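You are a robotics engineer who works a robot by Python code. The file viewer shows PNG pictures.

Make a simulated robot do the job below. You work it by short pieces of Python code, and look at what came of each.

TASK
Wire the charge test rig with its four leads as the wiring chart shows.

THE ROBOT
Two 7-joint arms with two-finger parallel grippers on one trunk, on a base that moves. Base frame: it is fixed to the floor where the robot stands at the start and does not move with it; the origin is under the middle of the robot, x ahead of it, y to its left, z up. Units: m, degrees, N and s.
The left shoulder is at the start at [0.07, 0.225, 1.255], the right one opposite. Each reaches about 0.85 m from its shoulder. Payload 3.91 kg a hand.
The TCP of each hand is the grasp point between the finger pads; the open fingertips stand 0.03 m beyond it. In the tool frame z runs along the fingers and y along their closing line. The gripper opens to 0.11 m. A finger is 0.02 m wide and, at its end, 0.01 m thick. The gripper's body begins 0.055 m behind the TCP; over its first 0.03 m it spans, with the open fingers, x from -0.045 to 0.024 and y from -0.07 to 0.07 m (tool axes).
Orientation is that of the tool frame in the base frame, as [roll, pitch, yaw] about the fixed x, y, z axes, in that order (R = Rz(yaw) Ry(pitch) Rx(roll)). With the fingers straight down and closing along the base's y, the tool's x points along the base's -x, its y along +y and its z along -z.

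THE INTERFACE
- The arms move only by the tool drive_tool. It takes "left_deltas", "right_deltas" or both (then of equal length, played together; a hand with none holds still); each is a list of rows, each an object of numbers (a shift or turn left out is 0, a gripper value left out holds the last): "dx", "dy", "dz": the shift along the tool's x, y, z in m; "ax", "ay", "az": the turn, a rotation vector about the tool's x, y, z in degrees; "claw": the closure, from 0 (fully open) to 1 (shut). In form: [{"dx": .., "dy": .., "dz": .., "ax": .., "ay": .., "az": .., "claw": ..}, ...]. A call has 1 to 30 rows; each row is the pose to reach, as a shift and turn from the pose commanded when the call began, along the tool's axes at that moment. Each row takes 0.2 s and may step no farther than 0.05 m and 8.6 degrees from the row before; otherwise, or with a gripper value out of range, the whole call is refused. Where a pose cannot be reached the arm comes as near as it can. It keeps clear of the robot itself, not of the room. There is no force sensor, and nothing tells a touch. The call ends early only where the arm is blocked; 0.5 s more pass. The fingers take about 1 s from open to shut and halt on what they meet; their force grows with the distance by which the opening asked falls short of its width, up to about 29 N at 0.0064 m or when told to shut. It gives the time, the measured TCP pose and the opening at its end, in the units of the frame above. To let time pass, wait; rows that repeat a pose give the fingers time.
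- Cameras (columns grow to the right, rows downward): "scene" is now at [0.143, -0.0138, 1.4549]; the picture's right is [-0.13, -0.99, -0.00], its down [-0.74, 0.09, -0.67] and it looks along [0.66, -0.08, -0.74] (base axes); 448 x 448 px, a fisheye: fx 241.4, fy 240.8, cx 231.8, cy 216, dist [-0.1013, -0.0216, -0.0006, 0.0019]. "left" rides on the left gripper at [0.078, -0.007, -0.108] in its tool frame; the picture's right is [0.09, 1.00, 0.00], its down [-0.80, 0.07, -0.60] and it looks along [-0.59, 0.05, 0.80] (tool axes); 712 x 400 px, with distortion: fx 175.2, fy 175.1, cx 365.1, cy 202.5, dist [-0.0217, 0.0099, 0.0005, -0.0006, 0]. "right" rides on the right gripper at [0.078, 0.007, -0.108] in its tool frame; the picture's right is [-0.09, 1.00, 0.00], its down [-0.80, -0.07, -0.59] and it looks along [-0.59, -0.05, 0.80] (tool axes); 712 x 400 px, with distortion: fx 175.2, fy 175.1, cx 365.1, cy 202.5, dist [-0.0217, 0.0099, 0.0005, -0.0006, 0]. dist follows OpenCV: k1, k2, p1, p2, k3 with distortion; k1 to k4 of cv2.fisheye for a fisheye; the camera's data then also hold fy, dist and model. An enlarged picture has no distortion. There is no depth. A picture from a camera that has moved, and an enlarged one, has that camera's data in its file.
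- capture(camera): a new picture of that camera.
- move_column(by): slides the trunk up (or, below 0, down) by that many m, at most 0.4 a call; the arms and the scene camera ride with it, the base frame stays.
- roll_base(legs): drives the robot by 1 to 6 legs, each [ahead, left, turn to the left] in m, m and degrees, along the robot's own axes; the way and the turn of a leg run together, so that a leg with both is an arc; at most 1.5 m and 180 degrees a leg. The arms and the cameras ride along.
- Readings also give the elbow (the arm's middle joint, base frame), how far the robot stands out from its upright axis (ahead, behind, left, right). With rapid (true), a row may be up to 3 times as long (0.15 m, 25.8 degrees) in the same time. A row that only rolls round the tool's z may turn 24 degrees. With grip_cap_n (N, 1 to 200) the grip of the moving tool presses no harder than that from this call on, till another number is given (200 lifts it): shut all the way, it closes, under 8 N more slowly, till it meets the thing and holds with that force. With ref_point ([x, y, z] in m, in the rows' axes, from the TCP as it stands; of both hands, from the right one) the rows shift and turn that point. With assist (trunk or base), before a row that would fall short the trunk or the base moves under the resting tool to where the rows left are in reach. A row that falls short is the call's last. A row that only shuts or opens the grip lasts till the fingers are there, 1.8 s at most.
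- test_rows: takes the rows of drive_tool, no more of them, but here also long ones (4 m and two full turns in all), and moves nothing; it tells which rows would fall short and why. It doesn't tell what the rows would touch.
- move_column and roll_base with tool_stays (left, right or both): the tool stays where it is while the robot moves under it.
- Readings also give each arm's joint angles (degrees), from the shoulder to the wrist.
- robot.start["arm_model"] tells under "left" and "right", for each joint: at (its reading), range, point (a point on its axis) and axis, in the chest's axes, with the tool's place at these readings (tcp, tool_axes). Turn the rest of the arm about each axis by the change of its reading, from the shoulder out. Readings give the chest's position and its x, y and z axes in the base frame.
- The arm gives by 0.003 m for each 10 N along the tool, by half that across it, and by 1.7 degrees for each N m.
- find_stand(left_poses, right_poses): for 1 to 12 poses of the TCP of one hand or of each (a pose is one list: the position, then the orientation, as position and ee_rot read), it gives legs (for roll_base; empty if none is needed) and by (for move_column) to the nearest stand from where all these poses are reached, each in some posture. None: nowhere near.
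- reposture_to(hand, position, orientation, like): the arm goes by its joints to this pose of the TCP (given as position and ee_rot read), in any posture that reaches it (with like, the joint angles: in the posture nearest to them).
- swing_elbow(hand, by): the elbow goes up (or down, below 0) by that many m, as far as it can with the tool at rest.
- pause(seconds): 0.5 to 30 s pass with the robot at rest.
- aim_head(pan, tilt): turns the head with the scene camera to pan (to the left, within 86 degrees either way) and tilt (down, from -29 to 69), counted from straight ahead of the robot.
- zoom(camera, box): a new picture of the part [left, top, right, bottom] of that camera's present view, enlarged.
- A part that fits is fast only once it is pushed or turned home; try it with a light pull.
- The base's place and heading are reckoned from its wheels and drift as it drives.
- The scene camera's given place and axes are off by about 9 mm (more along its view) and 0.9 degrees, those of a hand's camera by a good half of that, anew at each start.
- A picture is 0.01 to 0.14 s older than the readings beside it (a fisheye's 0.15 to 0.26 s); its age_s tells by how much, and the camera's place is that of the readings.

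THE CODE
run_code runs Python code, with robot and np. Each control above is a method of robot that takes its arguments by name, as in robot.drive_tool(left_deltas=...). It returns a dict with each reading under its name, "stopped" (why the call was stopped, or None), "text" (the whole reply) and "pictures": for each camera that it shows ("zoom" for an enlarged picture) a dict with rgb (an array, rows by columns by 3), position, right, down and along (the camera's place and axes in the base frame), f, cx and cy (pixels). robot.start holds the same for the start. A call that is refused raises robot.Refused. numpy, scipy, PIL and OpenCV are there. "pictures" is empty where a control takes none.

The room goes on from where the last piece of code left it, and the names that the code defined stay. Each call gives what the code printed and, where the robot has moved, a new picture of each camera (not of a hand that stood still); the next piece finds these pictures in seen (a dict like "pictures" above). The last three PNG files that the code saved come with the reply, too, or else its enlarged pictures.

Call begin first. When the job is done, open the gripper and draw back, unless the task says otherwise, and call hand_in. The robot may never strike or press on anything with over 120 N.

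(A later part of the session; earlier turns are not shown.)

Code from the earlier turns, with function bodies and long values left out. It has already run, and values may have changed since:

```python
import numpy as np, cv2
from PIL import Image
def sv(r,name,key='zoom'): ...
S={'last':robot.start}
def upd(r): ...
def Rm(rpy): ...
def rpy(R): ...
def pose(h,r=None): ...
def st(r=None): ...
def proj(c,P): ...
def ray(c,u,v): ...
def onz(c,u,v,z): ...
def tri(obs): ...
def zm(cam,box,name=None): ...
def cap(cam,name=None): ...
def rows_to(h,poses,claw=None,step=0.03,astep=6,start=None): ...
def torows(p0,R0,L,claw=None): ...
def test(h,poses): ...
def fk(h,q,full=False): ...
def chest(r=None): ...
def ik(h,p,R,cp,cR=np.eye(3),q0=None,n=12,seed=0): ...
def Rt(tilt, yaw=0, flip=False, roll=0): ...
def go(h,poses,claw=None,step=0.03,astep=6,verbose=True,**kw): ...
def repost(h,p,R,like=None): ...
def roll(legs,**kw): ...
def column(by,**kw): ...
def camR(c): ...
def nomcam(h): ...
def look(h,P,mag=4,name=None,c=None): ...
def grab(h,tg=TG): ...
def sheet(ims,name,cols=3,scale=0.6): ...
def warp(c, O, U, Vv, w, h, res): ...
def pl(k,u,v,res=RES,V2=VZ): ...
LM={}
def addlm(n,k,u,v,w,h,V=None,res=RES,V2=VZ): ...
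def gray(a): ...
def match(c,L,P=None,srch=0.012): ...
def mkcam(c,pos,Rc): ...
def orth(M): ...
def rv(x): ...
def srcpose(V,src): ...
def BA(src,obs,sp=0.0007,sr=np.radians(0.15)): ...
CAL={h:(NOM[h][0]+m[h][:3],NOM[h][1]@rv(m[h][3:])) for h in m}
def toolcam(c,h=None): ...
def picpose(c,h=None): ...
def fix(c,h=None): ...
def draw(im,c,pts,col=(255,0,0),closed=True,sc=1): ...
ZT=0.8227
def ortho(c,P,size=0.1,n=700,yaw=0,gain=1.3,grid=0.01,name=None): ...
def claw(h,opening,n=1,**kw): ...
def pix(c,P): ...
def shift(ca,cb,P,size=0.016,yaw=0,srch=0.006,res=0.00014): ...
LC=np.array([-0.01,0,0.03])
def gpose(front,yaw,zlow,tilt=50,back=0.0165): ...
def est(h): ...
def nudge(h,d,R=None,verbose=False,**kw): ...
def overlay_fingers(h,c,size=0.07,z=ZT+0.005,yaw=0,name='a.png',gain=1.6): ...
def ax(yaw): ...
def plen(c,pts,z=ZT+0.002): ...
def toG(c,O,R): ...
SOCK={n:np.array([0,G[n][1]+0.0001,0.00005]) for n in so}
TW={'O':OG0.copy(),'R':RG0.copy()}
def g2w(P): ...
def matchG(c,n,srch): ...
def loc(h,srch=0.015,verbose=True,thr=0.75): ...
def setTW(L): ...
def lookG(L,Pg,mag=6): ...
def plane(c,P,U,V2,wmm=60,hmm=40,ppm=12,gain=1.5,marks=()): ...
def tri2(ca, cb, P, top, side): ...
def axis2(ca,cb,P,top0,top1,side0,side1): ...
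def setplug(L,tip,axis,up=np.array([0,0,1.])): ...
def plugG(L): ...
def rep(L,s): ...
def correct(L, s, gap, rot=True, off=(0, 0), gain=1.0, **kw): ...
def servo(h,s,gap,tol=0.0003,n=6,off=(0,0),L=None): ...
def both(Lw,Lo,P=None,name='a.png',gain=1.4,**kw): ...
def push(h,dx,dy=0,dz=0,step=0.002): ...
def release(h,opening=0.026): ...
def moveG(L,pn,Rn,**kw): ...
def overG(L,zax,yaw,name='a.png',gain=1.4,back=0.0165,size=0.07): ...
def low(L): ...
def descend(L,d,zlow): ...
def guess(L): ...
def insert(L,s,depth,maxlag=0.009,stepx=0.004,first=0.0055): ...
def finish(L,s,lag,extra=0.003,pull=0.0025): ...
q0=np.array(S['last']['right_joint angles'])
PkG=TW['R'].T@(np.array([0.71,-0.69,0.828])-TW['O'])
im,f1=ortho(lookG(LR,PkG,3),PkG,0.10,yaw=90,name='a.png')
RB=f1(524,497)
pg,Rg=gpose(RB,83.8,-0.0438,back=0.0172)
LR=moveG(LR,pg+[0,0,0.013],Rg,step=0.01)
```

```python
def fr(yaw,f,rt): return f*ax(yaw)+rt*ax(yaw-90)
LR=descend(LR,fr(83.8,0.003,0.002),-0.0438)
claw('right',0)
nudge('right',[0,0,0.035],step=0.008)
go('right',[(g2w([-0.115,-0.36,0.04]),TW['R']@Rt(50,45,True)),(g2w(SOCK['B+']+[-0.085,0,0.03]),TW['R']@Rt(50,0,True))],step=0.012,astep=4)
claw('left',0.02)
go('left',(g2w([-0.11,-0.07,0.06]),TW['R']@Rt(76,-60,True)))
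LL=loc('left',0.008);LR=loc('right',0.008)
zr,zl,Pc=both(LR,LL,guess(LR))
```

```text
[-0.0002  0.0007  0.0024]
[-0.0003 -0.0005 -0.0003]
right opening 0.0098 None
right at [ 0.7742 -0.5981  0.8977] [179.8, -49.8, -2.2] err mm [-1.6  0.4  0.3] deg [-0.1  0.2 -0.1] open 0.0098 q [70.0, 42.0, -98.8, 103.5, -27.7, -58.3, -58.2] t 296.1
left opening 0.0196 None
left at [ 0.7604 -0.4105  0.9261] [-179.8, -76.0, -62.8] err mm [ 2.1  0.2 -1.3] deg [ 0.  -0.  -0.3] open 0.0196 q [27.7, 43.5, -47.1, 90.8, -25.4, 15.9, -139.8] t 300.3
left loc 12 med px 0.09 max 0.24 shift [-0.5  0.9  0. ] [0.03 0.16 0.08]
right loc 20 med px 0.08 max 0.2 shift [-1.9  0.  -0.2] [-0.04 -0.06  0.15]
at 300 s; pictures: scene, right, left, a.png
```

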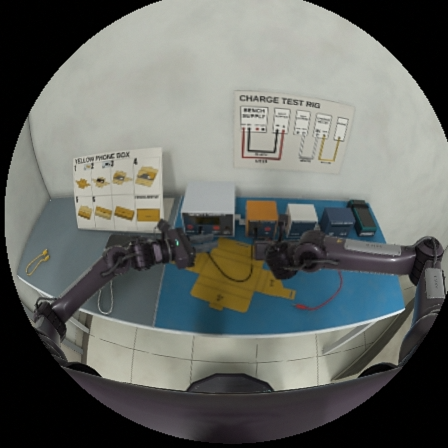

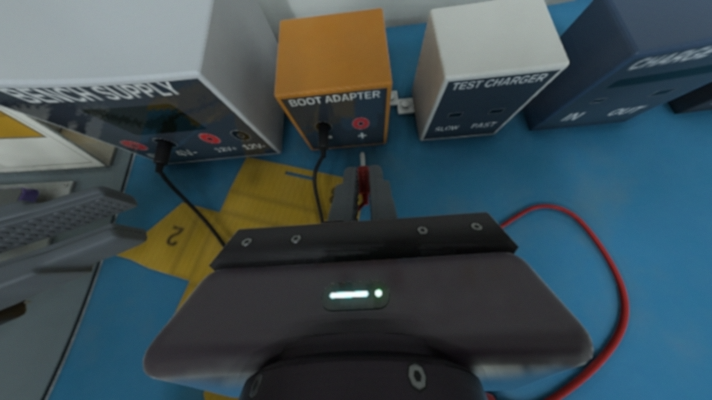

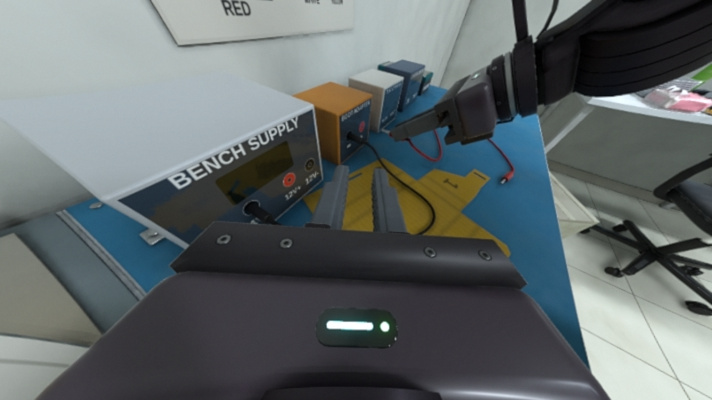

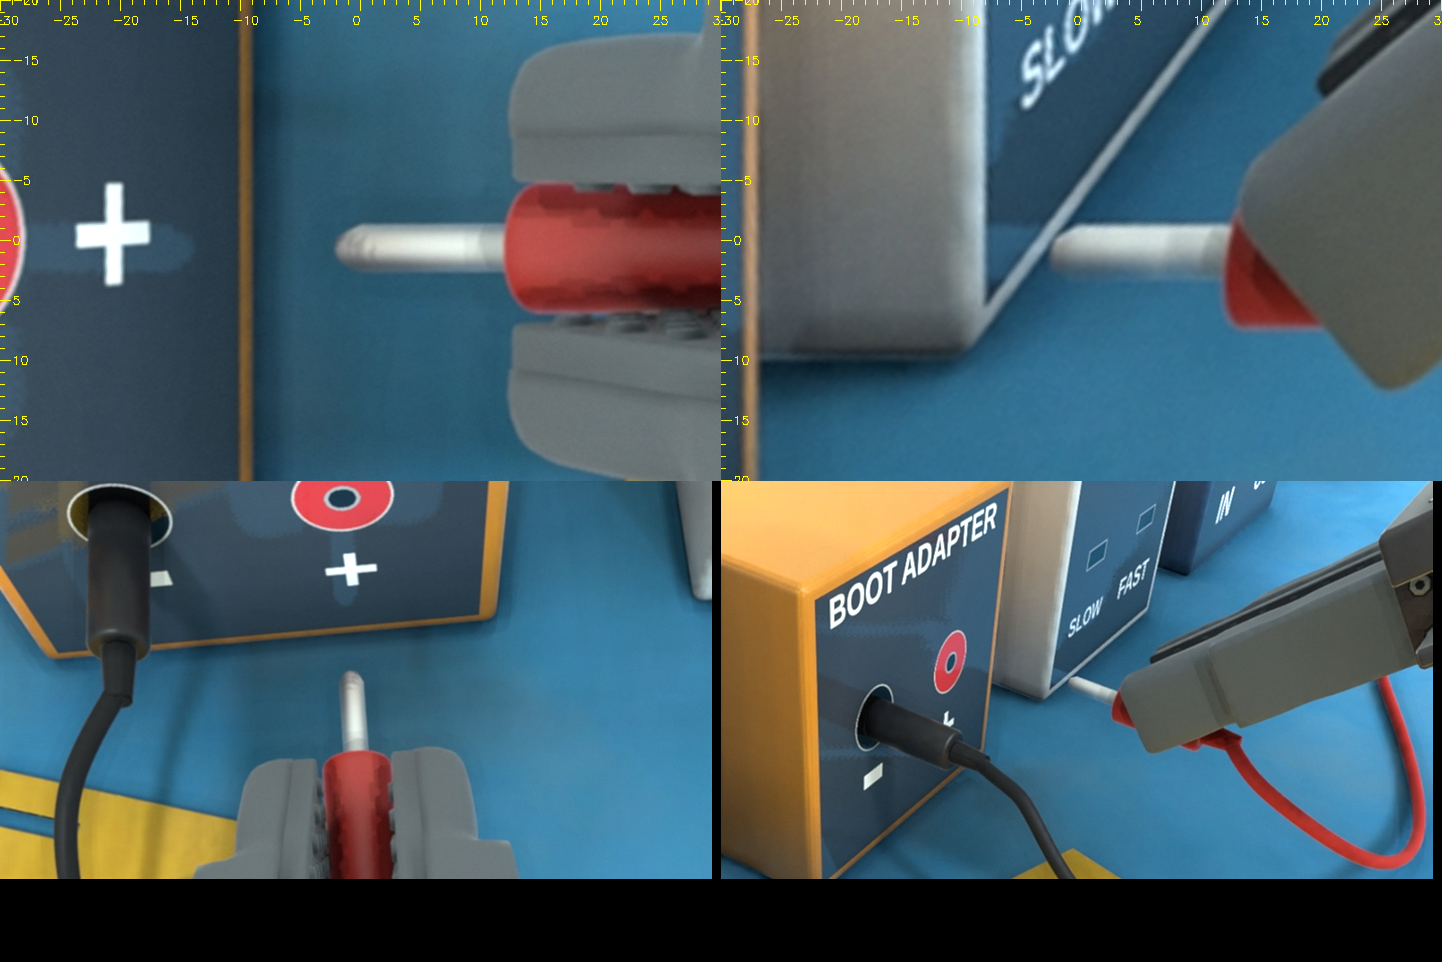

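```python
ctr,e_=tri2(zr,zl,Pc,(0,0.65),(-0.6,0.85));d=axis2(zr,zl,Pc,(0,0.65),(12,0.65),(-0.6,0.85),(12,0.85));print(ctr,e_,d)
setplug(LR,ctr+0.002*d,d)
LR=servo('right','B+',0.012,n=1,L=LR)
LR=servo('right','B+',0.003,tol=0.0004,L=LR)
LL=loc('left',0.006);zr,zl,Pc=both(LR,LL,SOCK['B+'])
```

```text
[-0.04050181 -0.25687007  0.00762188] [0.0, 0.0] [ 1. -0. -0.]
tip [-0.0385 -0.2569  0.0076] plug rpy [-0.  0.  0.] in tool [ 0.0148 -0.0007  0.0533]
   tip-socket mm [-38.5    0.07   7.57] rpy [0. 0. 0.]
   tip-socket mm [-10.81  -0.26   0.54] rpy [-0.    0.01 -0.  ]
   tip-socket mm [-10.81  -0.26   0.54] rpy [-0.    0.01 -0.  ]
   tip-socket mm [-3.93  0.79 -0.59] rpy [0.01 0.02 0.01]
   tip-socket mm [-2.34 -0.44  0.46] rpy [-0.    0.03 -0.  ]
   tip-socket mm [-2.35 -0.06 -0.47] rpy [0.   0.03 0.01]
   tip-socket mm [-3.31  0.1  -0.4 ] rpy [-0.    0.03  0.  ]
   tip-socket mm [-3.3   0.16 -0.35] rpy [0.   0.03 0.01]
left loc 11 med px 0.09 max 0.21 shift [-0.4  0.9 -0. ] [-0.01  0.16  0.07]
at 307 s; pictures: scene, right, a.png
```

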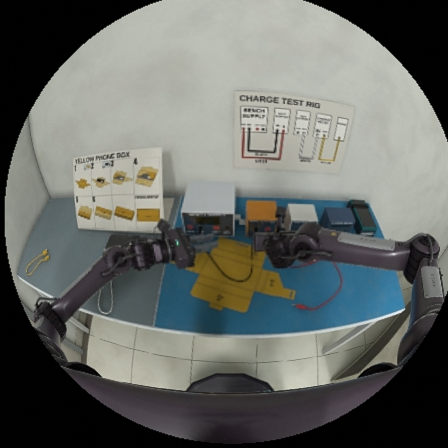

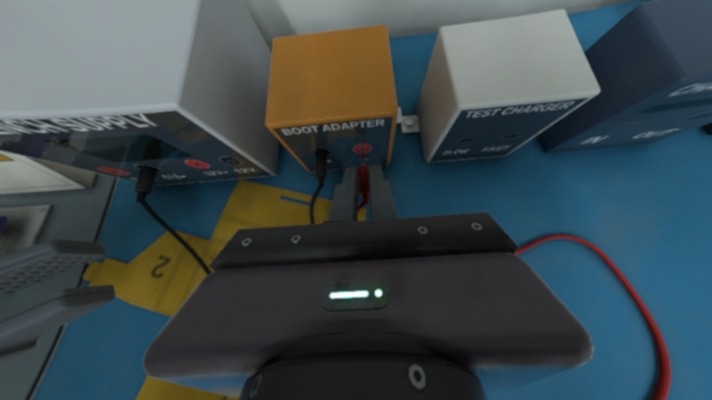

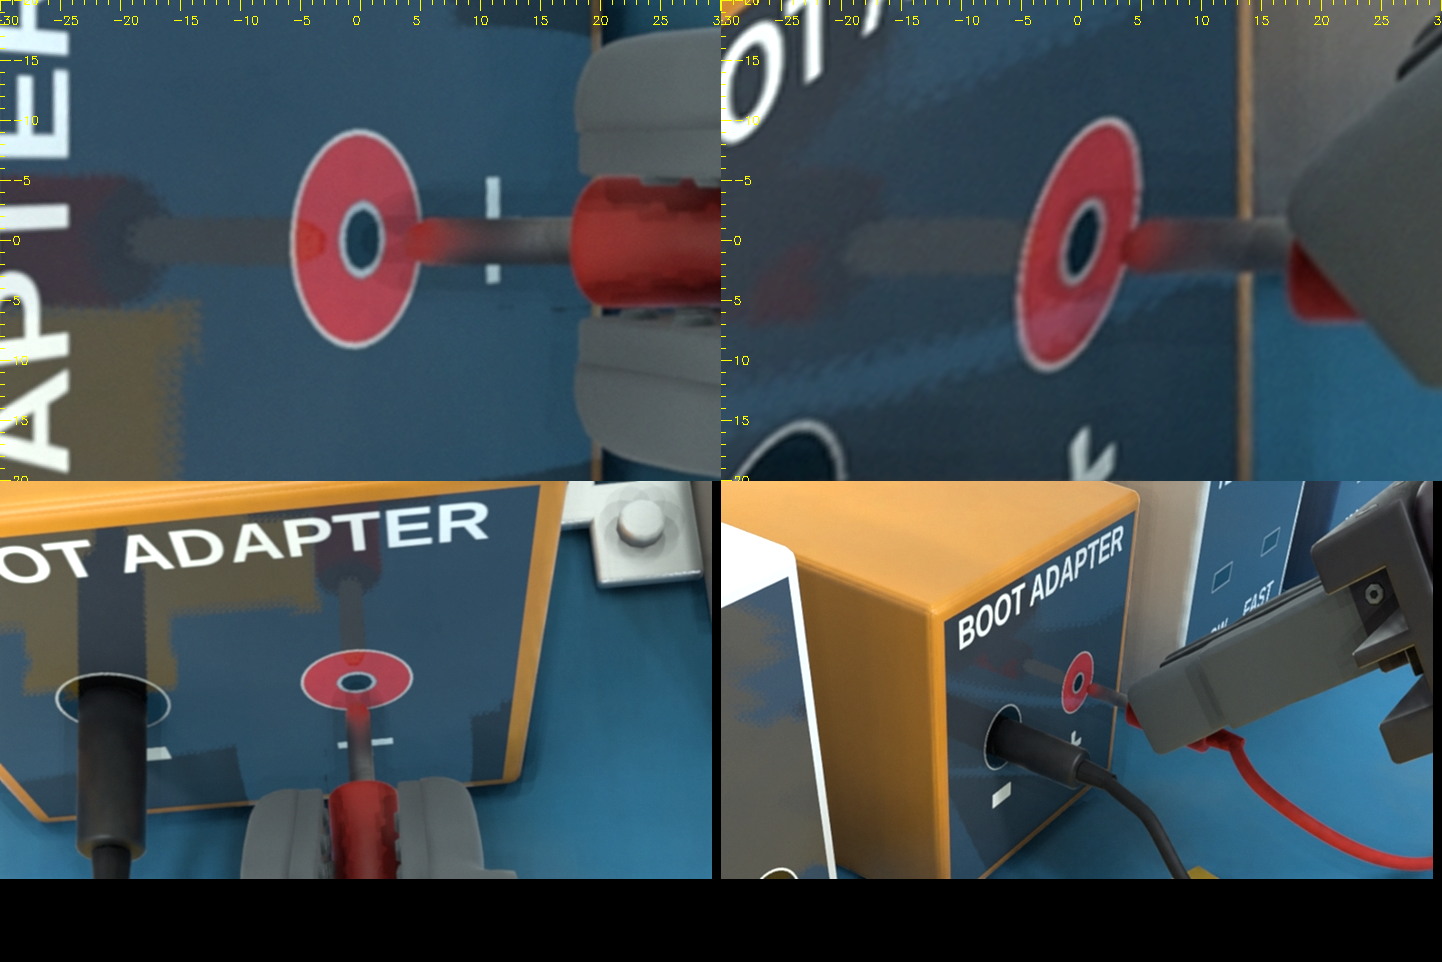

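```python
LR,lag=insert(LR,'B+',0.0148,first=0.006)
x=rep(LR,'B+')[0]
if x>0.0145:
    LR,dx=finish(LR,'B+',lag,extra=0.0025)
    if abs(dx)<0.0003 and rep(LR,'B+')[0]>0.0155:
        release('right',0.022)
        go('right',([0.72,-0.72,1.0],Rt(50,40,True)))
LL=loc('left',0.006);z=lookG(LL,SOCK['B+']+[-0.015,0,0]);Image.fromarray(cv2.convertScaleAbs(z['rgb'],alpha=1.4)).save('b.png')
zs=look('scene',[0.66,-0.72,0.83],3,'a.png')
```

```text
tip-socket mm [-3.3   0.16 -0.35] rpy [0.   0.03 0.01]
   tip-socket mm [ 2.98 -0.12  0.25] rpy [0.01 0.14 0.01]
      lag mm -0.3 n 17
   tip-socket mm [ 6.   -0.04 -0.03] rpy [-0.05  0.24  0.01]
      lag mm 0.7 n 16
   tip-socket mm [ 9.54 -0.02 -0.03] rpy [-0.03  0.22  0.01]
      lag mm 1.2 n 16
   tip-socket mm [11.31  0.02 -0.04] rpy [-0.14  0.39 -0.01]
      lag mm 3.4 n 15
   tip-socket mm [14.91  0.22 -0.23] rpy [-0.19  0.45 -0.01]
      lag mm 3.8 n 15
   tip-socket mm [14.91  0.22 -0.23] rpy [-0.19  0.45 -0.01]
   tip-socket mm [14.91  0.22 -0.23] rpy [-0.19  0.45 -0.01]
   tip-socket mm [16.47  0.22 -0.21] rpy [-0.15  0.45  0.12]
  pressed: moved 1.55 lag 4.7
   tip-socket mm [16.47  0.2  -0.18] rpy [ 0.08 -0.02  0.14]
  pulled: moved 0.0
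   tip-socket mm [16.47  0.16 -0.17] rpy [0.04 0.26 0.17]
   tip-socket mm [16.47  0.16 -0.17] rpy [0.04 0.26 0.17]
right opening 0.0215 None
right at [ 0.7208 -0.7234  1.0002] [-179.9, -50.0, 40.2] err mm [ 0.8 -3.4  0.2] deg [0.  0.  0.3] open 0.0215 q [79.6, 82.8, -95.3, 116.6, -26.9, 0.4, -101.0] t 322.7
left loc 11 med px 0.06 max 0.2 shift [-1.2  0.1 -0.1] [-0.03  0.06  0.13]
at 323 s; pictures: scene, right, b.png, a.png
```

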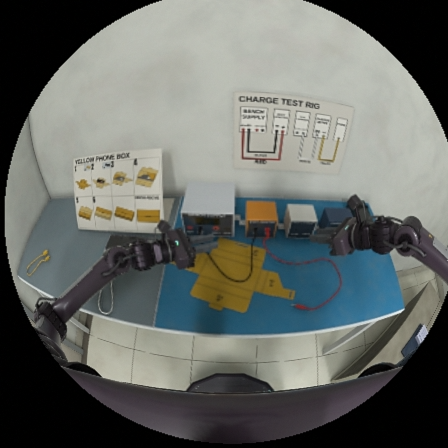

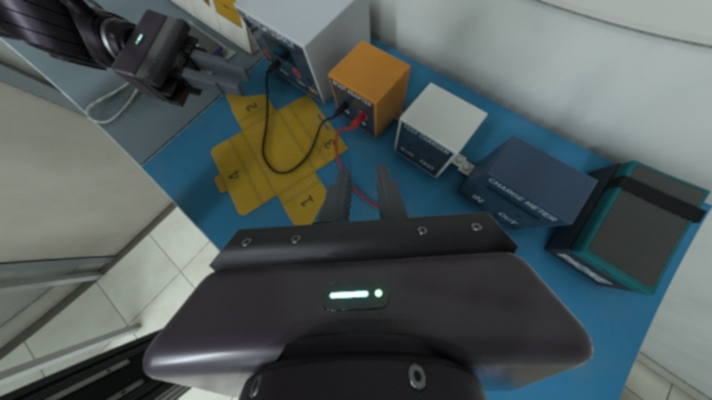

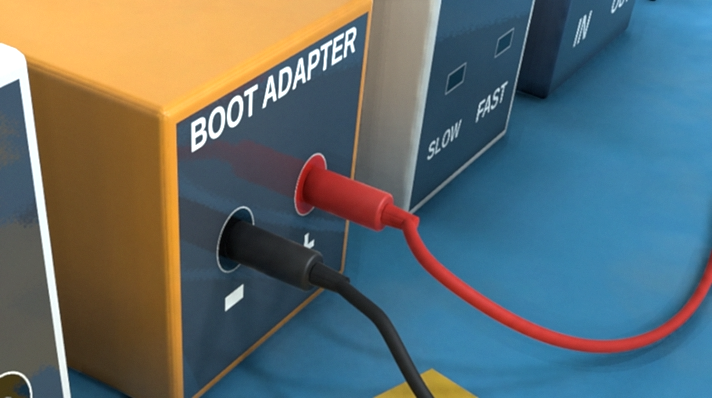

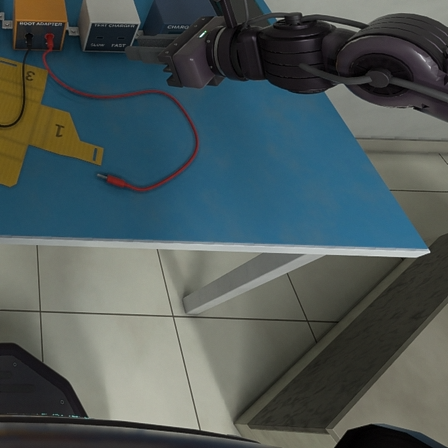

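```python
a=onz(zs,98,176,0.828);b=onz(zs,127,185,0.828);print(a,b,np.degrees(np.arctan2(*(a-b)[[1,0]])))
yw=np.degrees(np.arctan2(*(a-b)[[1,0]]))
go('left',([0.68,-0.30,1.0],Rt(65,-30,True)))
claw('right',0.04)
pg,Rg=gpose(a-0.015*ax(yw),yw,0.868)
go('right',[(pg+[0,0,0.05],Rg),(pg,Rg)])
LR=loc('right',0.012);setTW(LR)
PkG=TW['R'].T@((a+b)/2-TW['O']);PkG[2]=-0.0398
im,f1=ortho(lookG(LR,PkG,3),PkG,0.10,yaw=72,name='a.png')
```

```text
[ 0.60347861 -0.64648973  0.828     ] [ 0.58943614 -0.68884413  0.828     ] 71.65721719059411
left at [ 0.6804 -0.3025  1.0009] [-179.3, -65.0, -30.7] err mm [ 0.4 -2.5  0.9] deg [ 0.3 -0.1 -0.1] open 0.0196 q [1.8, 74.7, -31.7, 130.9, -3.7, -22.2, -115.3] t 324.4
right opening 0.0395 None
right at [ 0.5867 -0.6954  0.8945] [179.8, -50.0, 72.0] err mm [-1.7 -3.3 -0.4] deg [-0.  -0.1  0.2] open 0.0395 q [65.6, 85.2, -102.2, 116.2, -22.4, 19.5, -135.0] t 327.2
right loc 6 med px 0.03 max 0.09 shift [-0.1  0.5 -0.1] [ 0.02 -0.09  0.01]
rig at [ 0.8711 -0.3456  0.8674] yaw -2.3
at 327 s; pictures: scene, right, left, a.png
```

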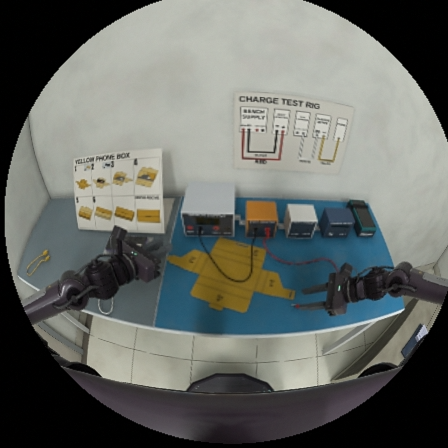

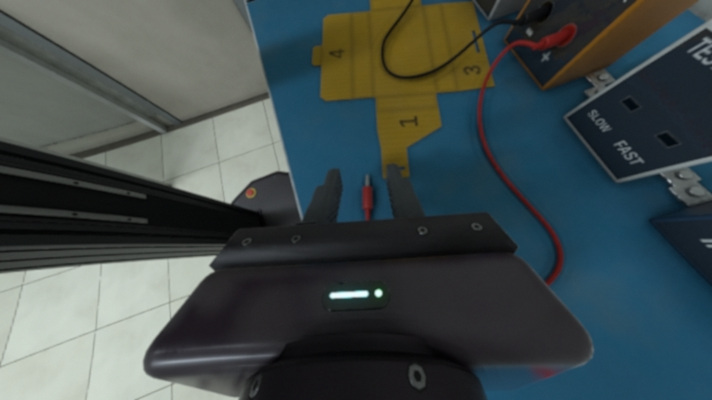

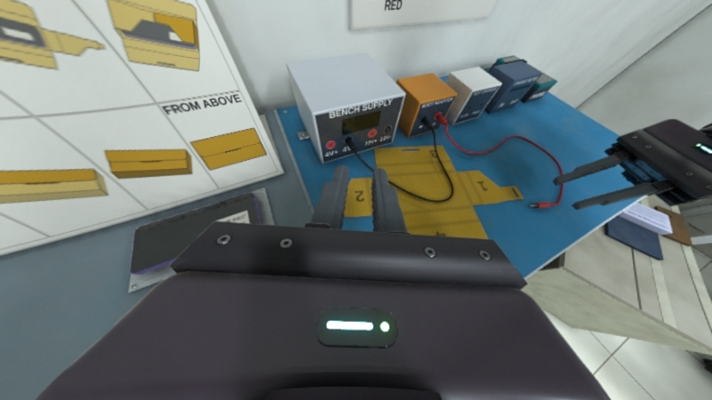

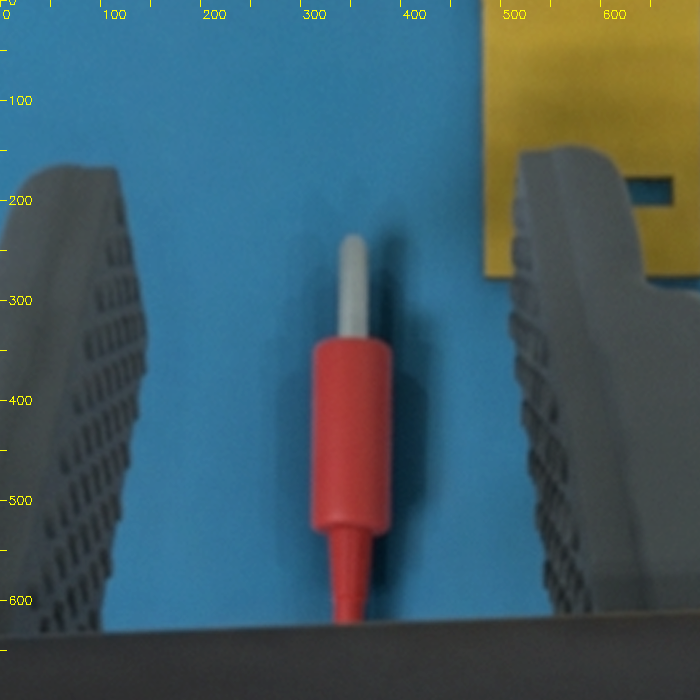

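```python
claw('right',0.03)
pg,Rg=gpose(f1(352.5,346),71.6,-0.0438,back=0.0175)
LR=moveG(LR,pg+[0,0,0.013],Rg,step=0.01)
f=overG(LR,-0.0398,71.6);print(est('right')[0]+est('right')[1]@LC)
```

```text
right opening 0.0296 None
Traceback (most recent call last):
  File "code58", line 4, in <module>
    LR=moveG(LR,pg+[0,0,0.013],Rg,step=0.01)
  File "code46", line 4, in moveG
    go(h,(p+TW['R']@(np.array(pn)-L['tp']),orth(dR@R)),verbose=False,**kw);upd(robot.pause(seconds=0.5));return loc(h,0.008,False)
                                                                                                                ~~~^^^^^^^^^^^^^^^
  File "code39", line 17, in loc
    c0=toG(fix(list(zs.values())[0]),TW['O'],TW['R']);p0,R0=c0['position'],orth(camR(c0));x=np.zeros(6)
               ~~~~~~~~~~~~~~~~~^^^
IndexError: list index out of range
at 329 s; pictures: scene, right
```

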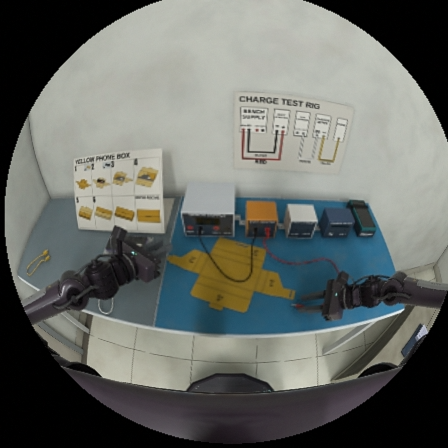

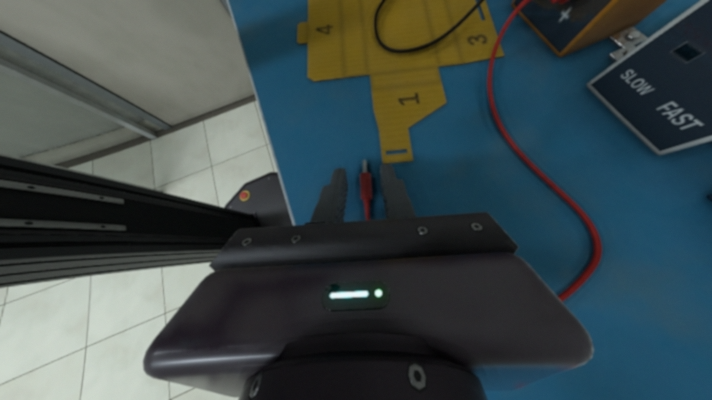

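```python
_loc=loc
def locread(h):
    p,R=est(h);tp=TW['R'].T@(p-TW['O']);tR=TW['R'].T@R
    return dict(h=h,pos=tp+tR@CAL[h][0],R=tR@CAL[h][1],tp=tp,tR=tR,n=0)
def loc(h,srch=0.015,verbose=True,thr=0.75):
    try:
        L=_loc(h,srch,verbose,thr)
        if L['n']>=5: return L
    except (IndexError,ValueError): pass
    if verbose: print(h,'from readings')
    return locread(h)
LR=loc('right',0.008);f=overG(LR,-0.0398,71.6)
```

```text
right from readings
low corner [-266.4 -348.5  -29.6] n 0 rpy [-179.7  -50.    71.4]
at 329 s; pictures: a.png
```

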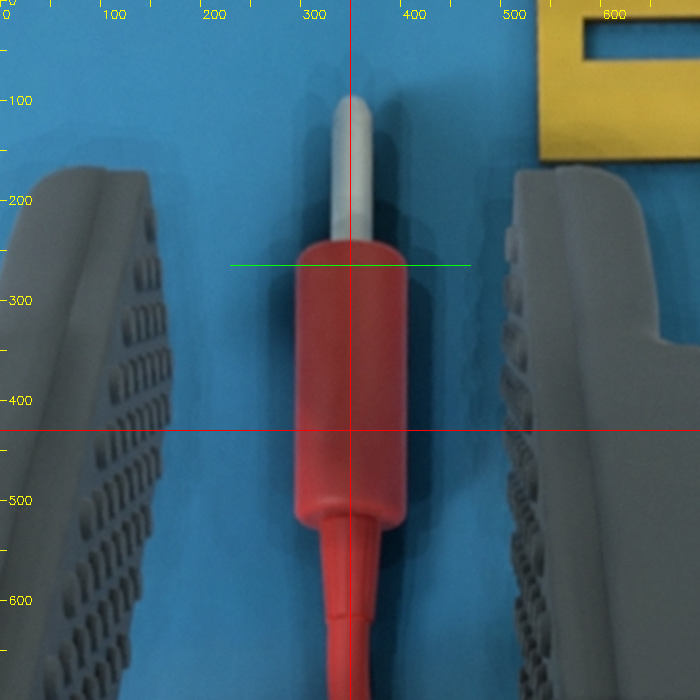

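```python
LR=descend(LR,fr(71.6,0.0,0.0007),-0.0438)
claw('right',0)
nudge('right',[0,0,0.04],step=0.008)
go('left',([0.66,-0.22,1.05],Rt(65,-30,True)))
go('right',[(g2w([-0.24,-0.33,0.16]),TW['R']@Rt(50,45,True)),(g2w([-0.2,-0.24,0.22]),TW['R']@Rt(50,20,True))],step=0.012,astep=4)
r=roll([[0,0.11,0]])
zs=look('scene',[0.72,-0.55,0.86],2.5,'a.png')
```

```text
[-0.0002  0.0011  0.0035]
[ 0.0005 -0.     -0.0003]
right opening 0.0095 None
left at [ 0.6621 -0.2201  1.0481] [-179.4, -65.0, -30.7] err mm [ 2.1 -0.1 -1.9] deg [ 0.2 -0.1 -0.2] open 0.0196 q [-0.2, 110.3, -37.3, 134.3, 17.1, -7.4, -96.5] t 335.7
right at [ 0.6604 -0.5769  1.0877] [179.5, -49.8, 18.2] err mm [-1.3  0.5  0.3] deg [-0.4  0.1  0.1] open 0.0095 q [96.1, 54.3, -88.7, 137.9, -68.3, -38.0, -31.2] t 341.1
left [0.6592, -0.1052, 1.049] [-179.8, -65.2, -30.2] 0.0196 [0.9, 112.0, -37.7, 135.0, 17.4, -7.1, -95.0]
right [0.6595, -0.4643, 1.0877] [179.9, -49.8, 17.9] 0.0095 [95.9, 54.7, -88.7, 138.1, -67.8, -38.0, -31.6]
base [0.1992, -0.3609, -0.2] chest [0.1998, -0.3591, 1.2494] t 343.0 stopped None
at 343 s; pictures: scene, right, left, a.png
```

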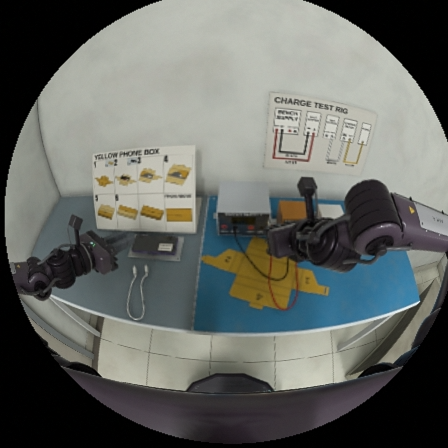

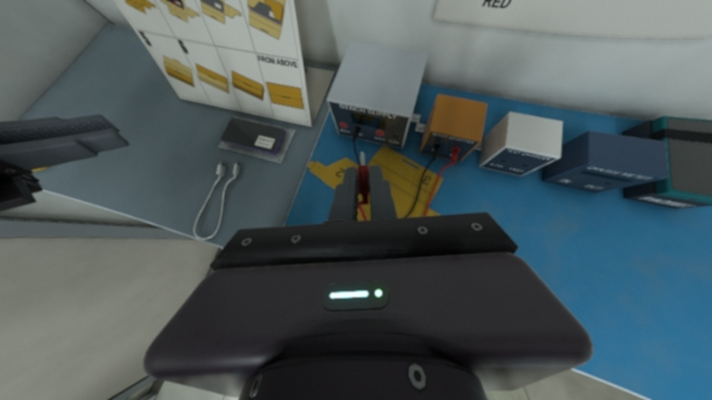

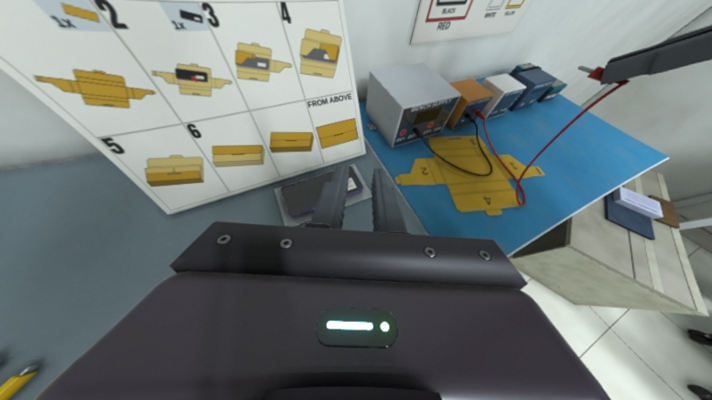

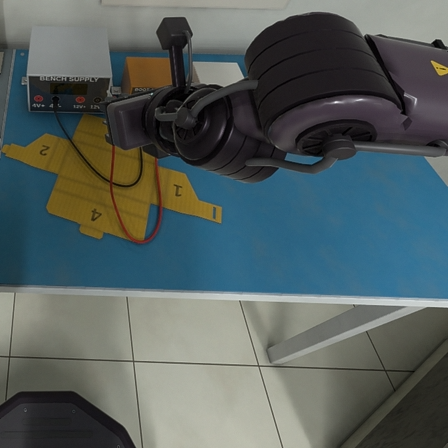

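```python
go('right',[(g2w([-0.2,-0.03,0.16]),TW['R']@Rt(50,10,True)),(g2w([-0.17,0.005,0.06]),TW['R']@Rt(50,0,True)),(g2w(SOCK['4V+']+[-0.085,0,0.03]),TW['R']@Rt(50,0,True))],step=0.012,astep=4)
test('left',(g2w([-0.11,0.17,0.07]),TW['R']@Rt(76,-60,True)))
go('left',(g2w([-0.11,0.17,0.07]),TW['R']@Rt(76,-60,True)))
LR=loc('right',0.015);setTW(LR);LL=loc('left',0.008);LR=loc('right',0.008)
zr,zl,Pc=both(LR,LL,guess(LR))
print(S['last']['stands out'])
```

```text
right at [ 0.7858 -0.3428  0.8988] [-179.7, -50.0, -2.2] err mm [-0.4 -0.7  1.4] deg [ 0.2 -0.   0.3] open 0.0095 q [92.5, 2.4, -122.0, 84.7, -52.7, -44.7, -7.0] t 349.2
every row is in reach
left at [ 0.7693 -0.1724  0.9386] [179.4, -75.8, -61.9] err mm [ 1.3 -1.1  1.2] deg [ 0.1  0.2 -0.2] open 0.0196 q [25.9, 54.7, -38.7, 86.7, -32.8, 30.2, -139.4] t 351.4
right loc 8 med px 0.16 max 3.82 shift [ 1.5 -1.5  0.2] [-0.13 -0.09 -0.03]
rig at [ 0.8706 -0.3448  0.8674] yaw -2.36
left loc 7 med px 0.06 max 0.11 shift [-1.1  0.9  0.5] [ 0.02 -0.05  0.17]
right loc 8 med px 0.1 max 2.55 shift [ 1.2  0.3 -0.1] [-0.13  0.15  0.16]
[0.621, 0.265, 0.54, 0.29]
at 351 s; pictures: scene, right, left, a.png
```

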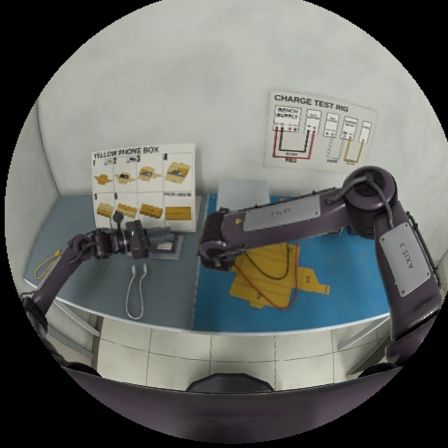

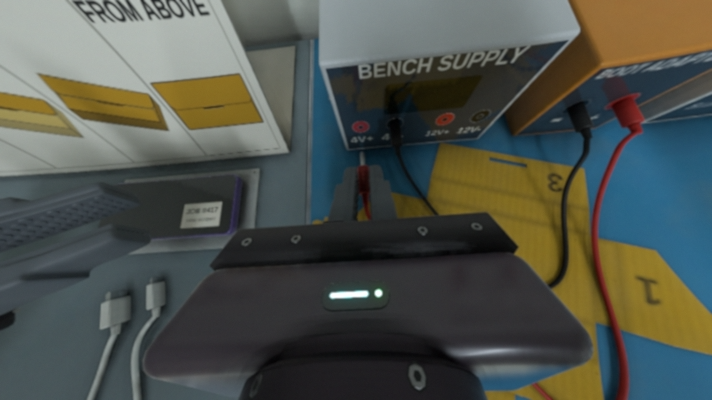

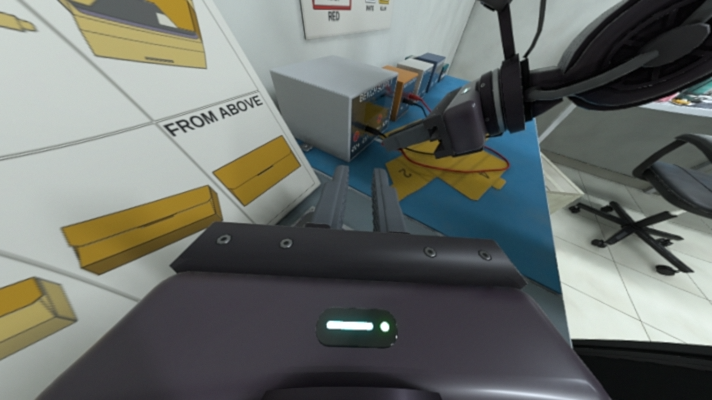

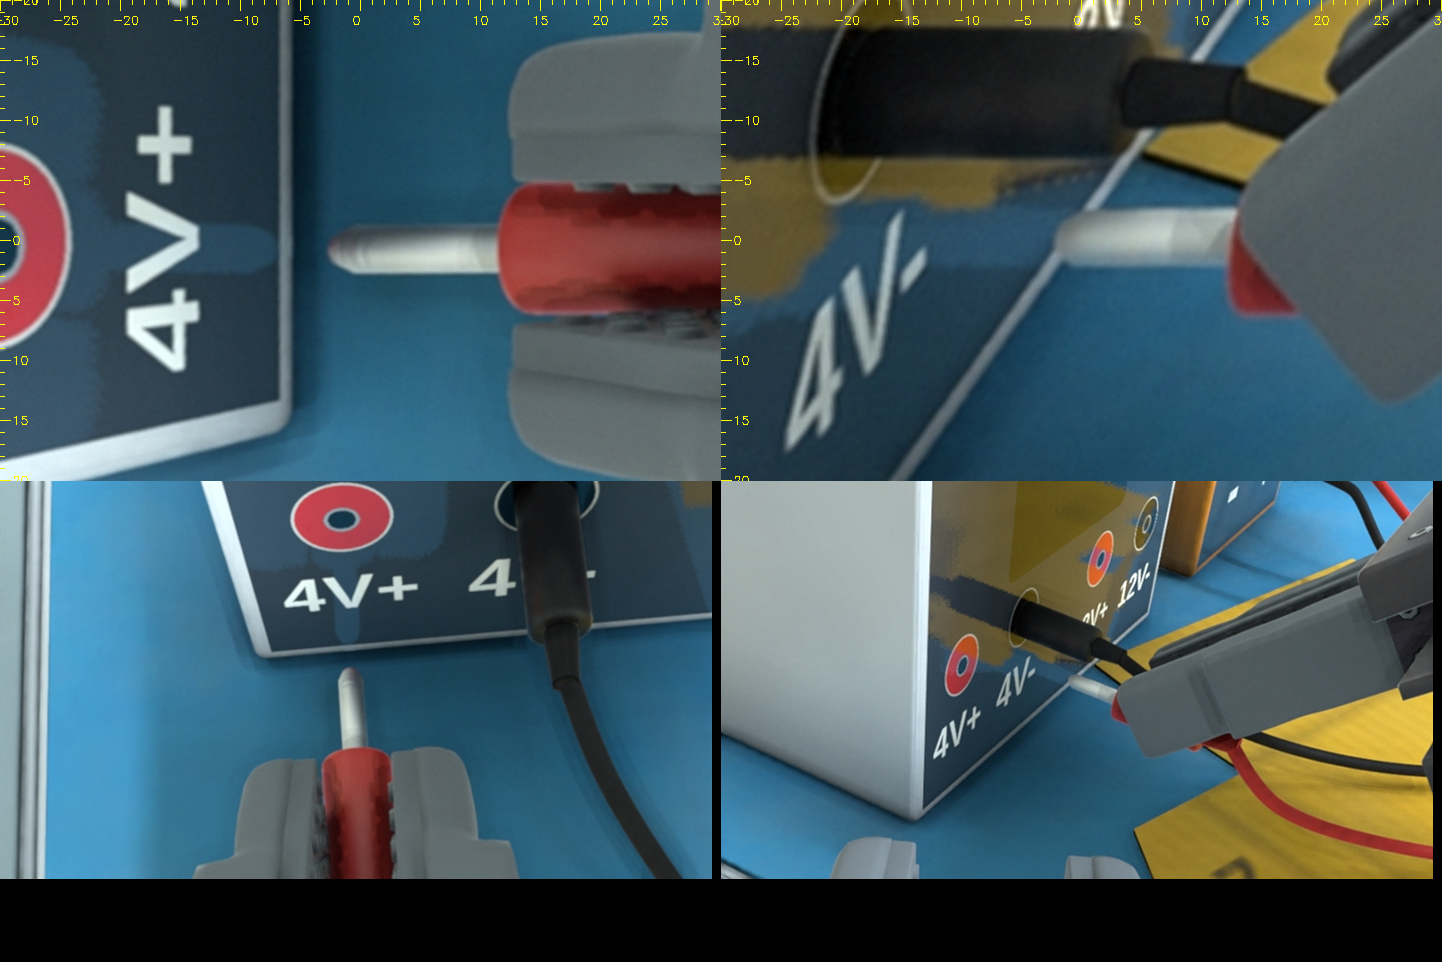

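```python
for n in ('4V-','t4V-','B-','B+','tplus'): LM[n]['k']='off'
ctr,e_=tri2(zr,zl,Pc,(-0.7,0.8),(-0.2,-0.2));d=axis2(zr,zl,Pc,(-0.7,0.8),(11,0.7),(-0.2,-0.2),(12,-0.3));print(ctr,e_,d)
setplug(LR,ctr+0.002*d,d)
LR=loc('right',0.008)
LR=servo('right','4V+',0.012,n=1,L=LR)
LR=servo('right','4V+',0.003,tol=0.0004,L=LR)
LL=loc('left',0.006);zr,zl,Pc=both(LR,LL,SOCK['4V+']);print(LR['n'])
```

```text
[-0.03663564 -0.00012922  0.00902848] [0.0002, 0.0002] [ 0.99995887  0.00866801 -0.00266923]
tip [-0.0346 -0.0001  0.009 ] plug rpy [0.   0.15 0.5 ] in tool [ 0.0156 -0.0008  0.0523]
right loc 7 med px 0.06 max 0.08 shift [ 0.7  0.3 -0.4] [0.02 0.14 0.12]
   tip-socket mm [-34.69  -0.24   8.86] rpy [-0.01 -0.    0.53]
   tip-socket mm [-12.63   0.58  -0.59] rpy [-0.04  0.04  0.05]
   tip-socket mm [-12.63   0.58  -0.59] rpy [-0.04  0.04  0.05]
   tip-socket mm [-3.01 -0.94 -0.24] rpy [-0.02  0.02  0.06]
   tip-socket mm [-2.72  0.54 -0.36] rpy [-0.06  0.06  0.05]
   tip-socket mm [-3.49  0.39  0.73] rpy [-0.06  0.05  0.04]
   tip-socket mm [-2.43 -0.5  -0.3 ] rpy [-0.03  0.02  0.06]
   tip-socket mm [-2.39 -0.45 -0.24] rpy [-0.04  0.03  0.05]
   tip-socket mm [-3.29  0.52 -0.36] rpy [-0.06  0.09  0.04]
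left loc 6 med px 0.03 max 0.11 shift [-1.1  0.1  0.6] [ 0.02 -0.01  0.15]
6
at 359 s; pictures: scene, right, a.png
```

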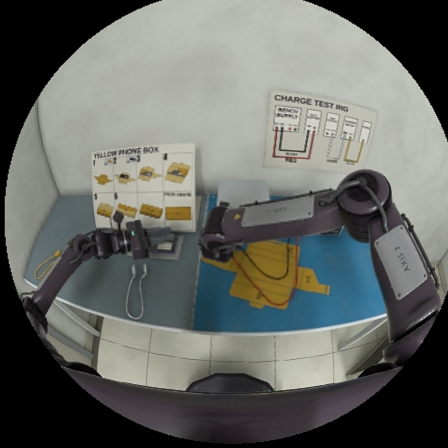

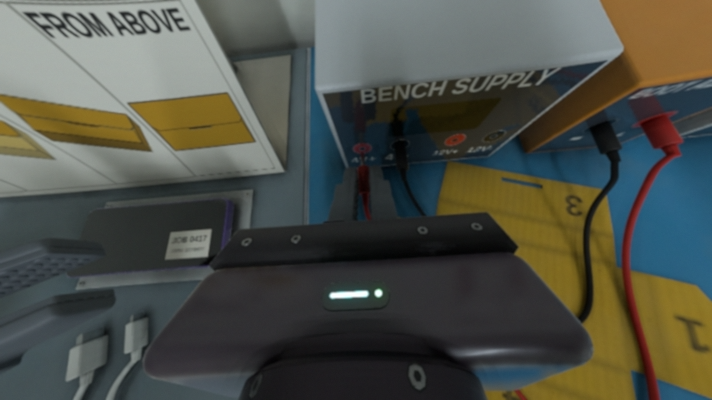

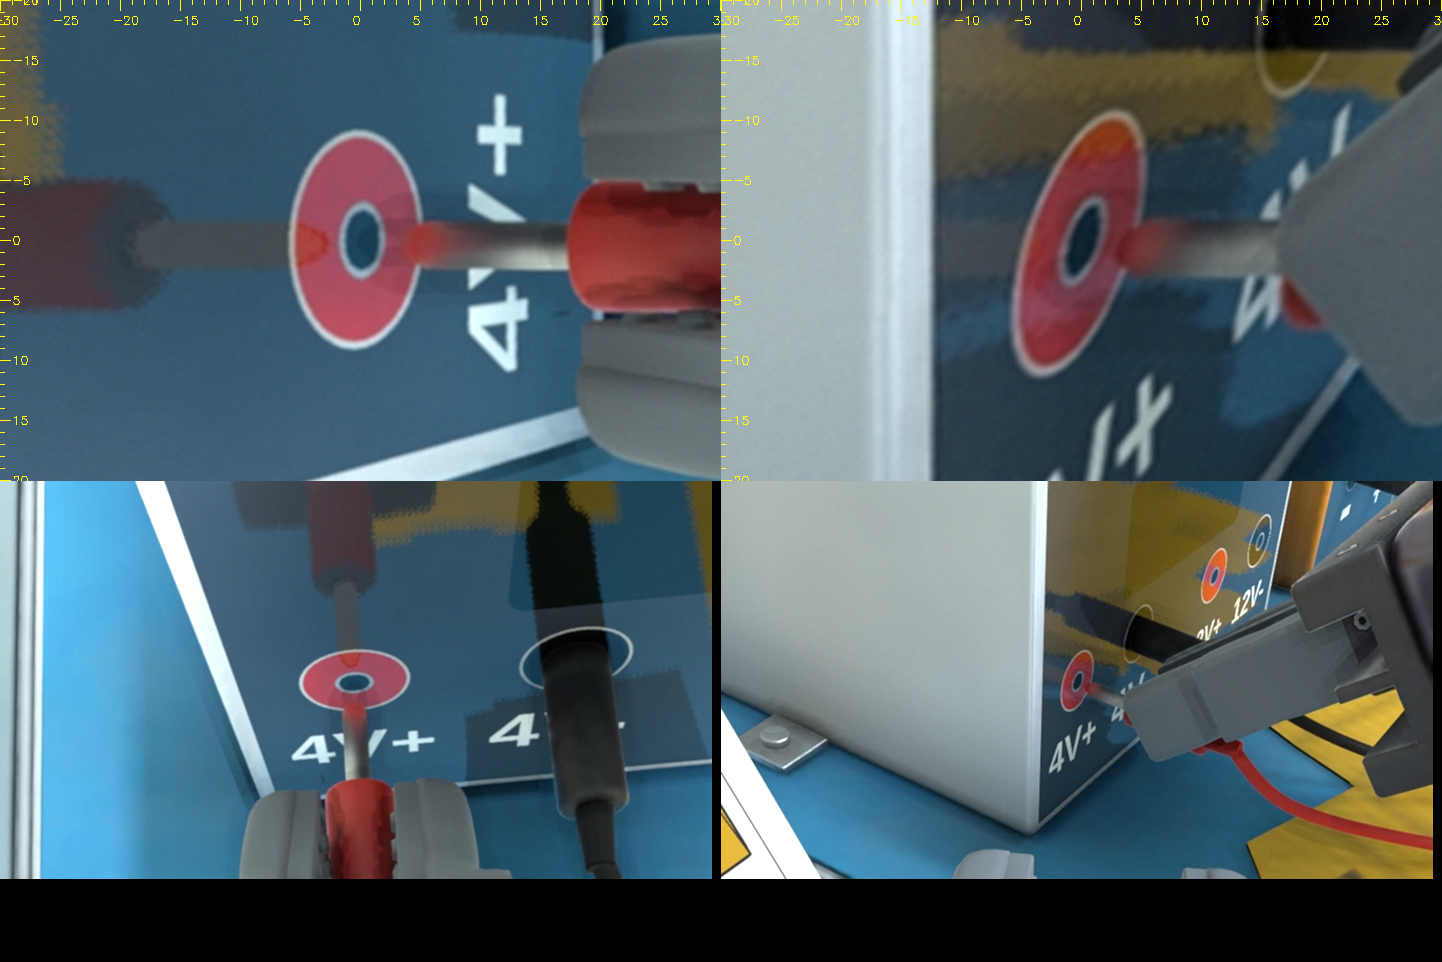

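```python
def loc(h,srch=0.015,verbose=True,thr=0.75):
    try:
        L=_loc(h,srch,verbose,thr)
        if L['n']>=3: return L
    except (IndexError,ValueError): pass
    if verbose: print(h,'from readings')
    return locread(h)
LR,lag=insert(LR,'4V+',0.0148,first=0.006)
x=rep(LR,'4V+')[0]
if x>0.0145:
    LR,dx=finish(LR,'4V+',lag,extra=0.0025)
LL=loc('left',0.006);zr,zl,Pc=both(LR,LL,SOCK['4V+']);print(LR['n'])
```

```text
tip-socket mm [-3.29  0.52 -0.36] rpy [-0.06  0.09  0.04]
   tip-socket mm [ 1.89  0.56 -0.  ] rpy [-0.05  0.01  0.06]
      lag mm 0.8 n 6
   tip-socket mm [ 5.22  0.16 -0.15] rpy [-0.11  0.19  0.02]
      lag mm 1.5 n 5
   tip-socket mm [9.43 0.23 0.09] rpy [ 0.01  0.18 -0.01]
      lag mm 1.3 n 4
   tip-socket mm [10.72  0.18 -0.02] rpy [-0.03  0.37  0.12]
      lag mm 4.0 n 4
   tip-socket mm [14.57  0.18  0.1 ] rpy [-0.05  0.55 -0.22]
      lag mm 4.1 n 4
   tip-socket mm [16.12  0.23  0.06] rpy [-0.    0.49 -0.11]
      lag mm 6.6 n 4
   tip-socket mm [16.12  0.23  0.06] rpy [-0.    0.49 -0.11]
   tip-socket mm [16.12  0.23  0.06] rpy [-0.    0.49 -0.11]
   tip-socket mm [16.18  0.21 -0.13] rpy [-0.08  0.63 -0.08]
  pressed: moved 0.06 lag 9.0
   tip-socket mm [16.19  0.11 -0.15] rpy [ 0.11 -0.29 -0.18]
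  pulled: moved 0.01
   tip-socket mm [16.18  0.14 -0.1 ] rpy [ 0.09  0.02 -0.14]
left loc 3 med px 0.02 max 0.03 shift [-0.9  0.   0.6] [0.01 0.02 0.15]
4
at 372 s; pictures: scene, right, a.png
```

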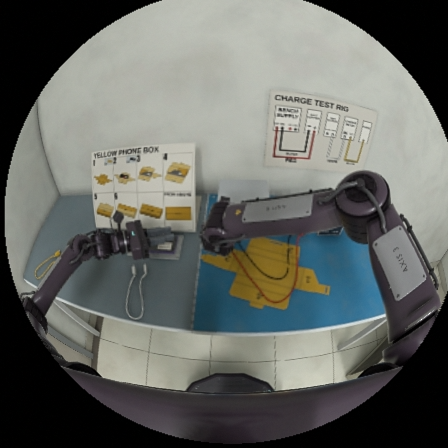

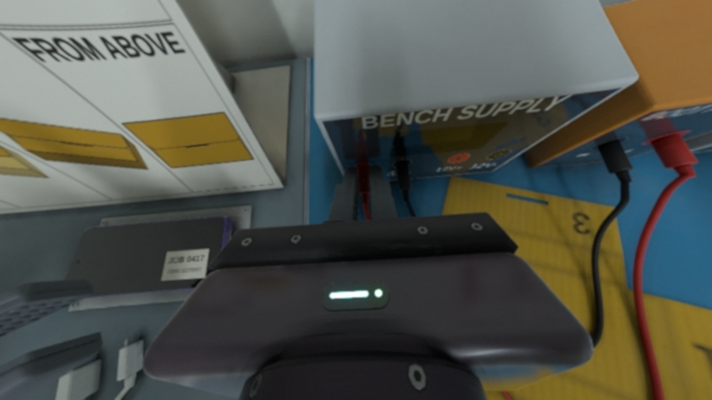

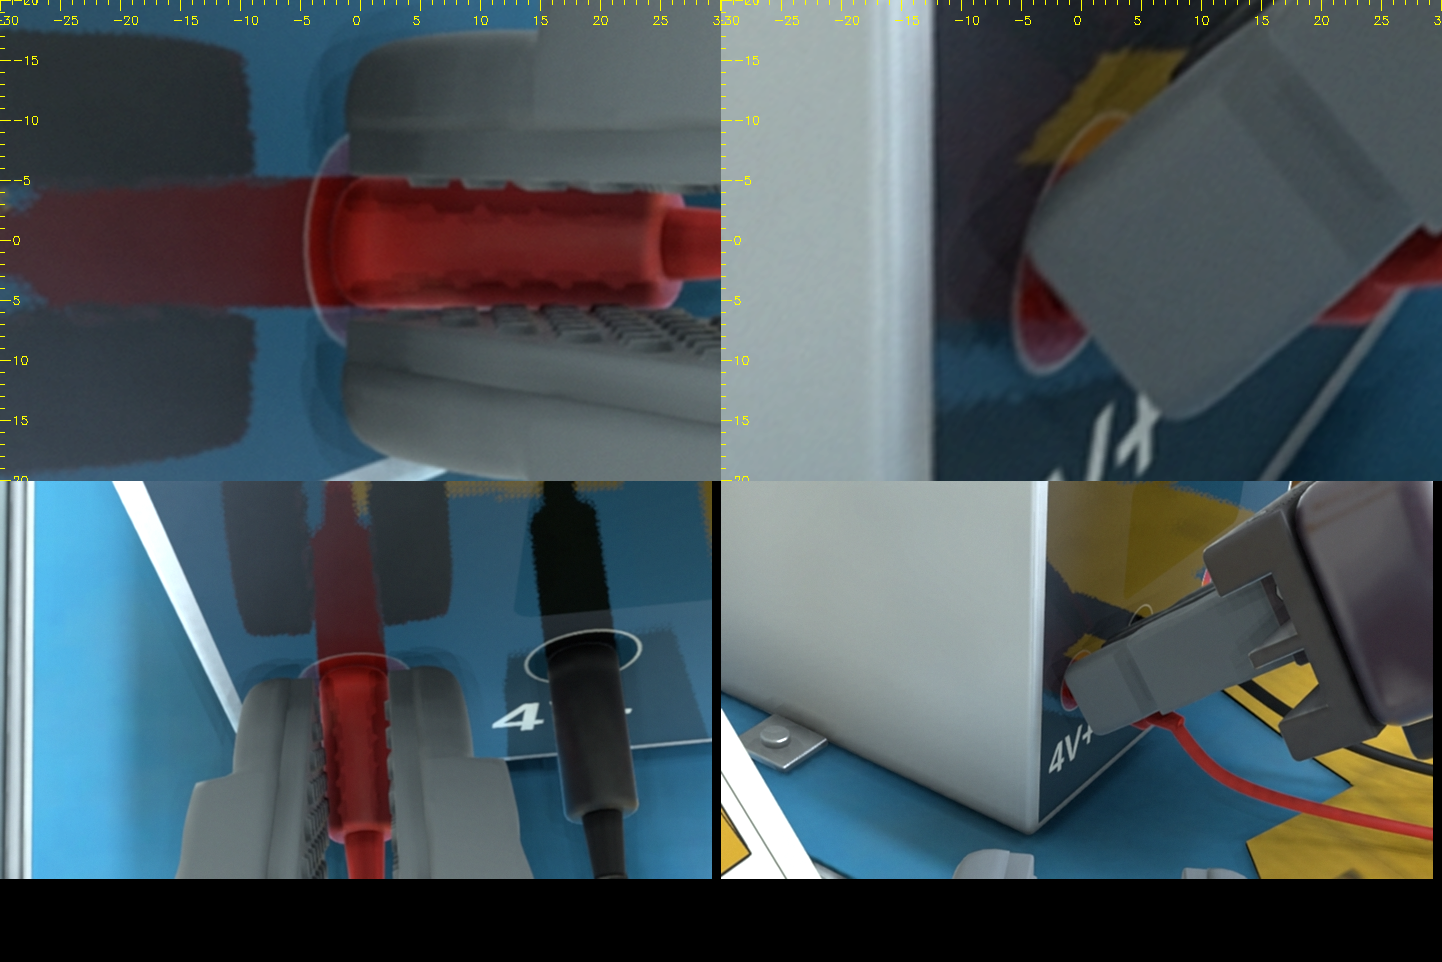

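```python
release('right',0.02)
go('right',([0.70,-0.45,1.02],Rt(60,20,True)))
LL=loc('left',0.006);z=lookG(LL,SOCK['4V+']+[-0.015,-0.02,0]);Image.fromarray(cv2.convertScaleAbs(z['rgb'],alpha=1.3)).save('c.png')
claw('left',0.06)
go('left',[([0.70,-0.10,0.97],Rt(55,-20,True)),([0.665,-0.06,0.90],Rt(50,0,True))])
Pk=[0.715,-0.06,ZT+0.009]
z1=fix(look('left',Pk,3));im,f1=ortho(z1,Pk,0.1,name='a.png',yaw=0,gain=1.2)
z2=fix(look('right',Pk,6,'b.png'))
```

```text
right opening 0.0194 None
right at [ 0.6999 -0.4474  1.0196] [179.7, -59.9, 20.2] err mm [-0.1  2.6 -0.4] deg [-0.2  0.  -0.1] open 0.0194 q [114.5, 46.5, -135.9, 131.3, -11.2, -49.7, -57.8] t 376.1
left loc 5 med px 0.04 max 0.08 shift [-1.4 -0.8  1.2] [-0.   -0.01  0.19]
left opening 0.0596 None
left at [ 0.6659 -0.0605  0.9008] [179.9, -50.0, -0.1] err mm [ 0.9 -0.5  0.8] deg [-0.1  0.  -0.2] open 0.0596 q [-9.4, 80.0, -28.4, 126.0, -2.2, -40.8, -97.4] t 380.0
at 380 s; pictures: scene, right, left, c.png, a.png, b.png
```

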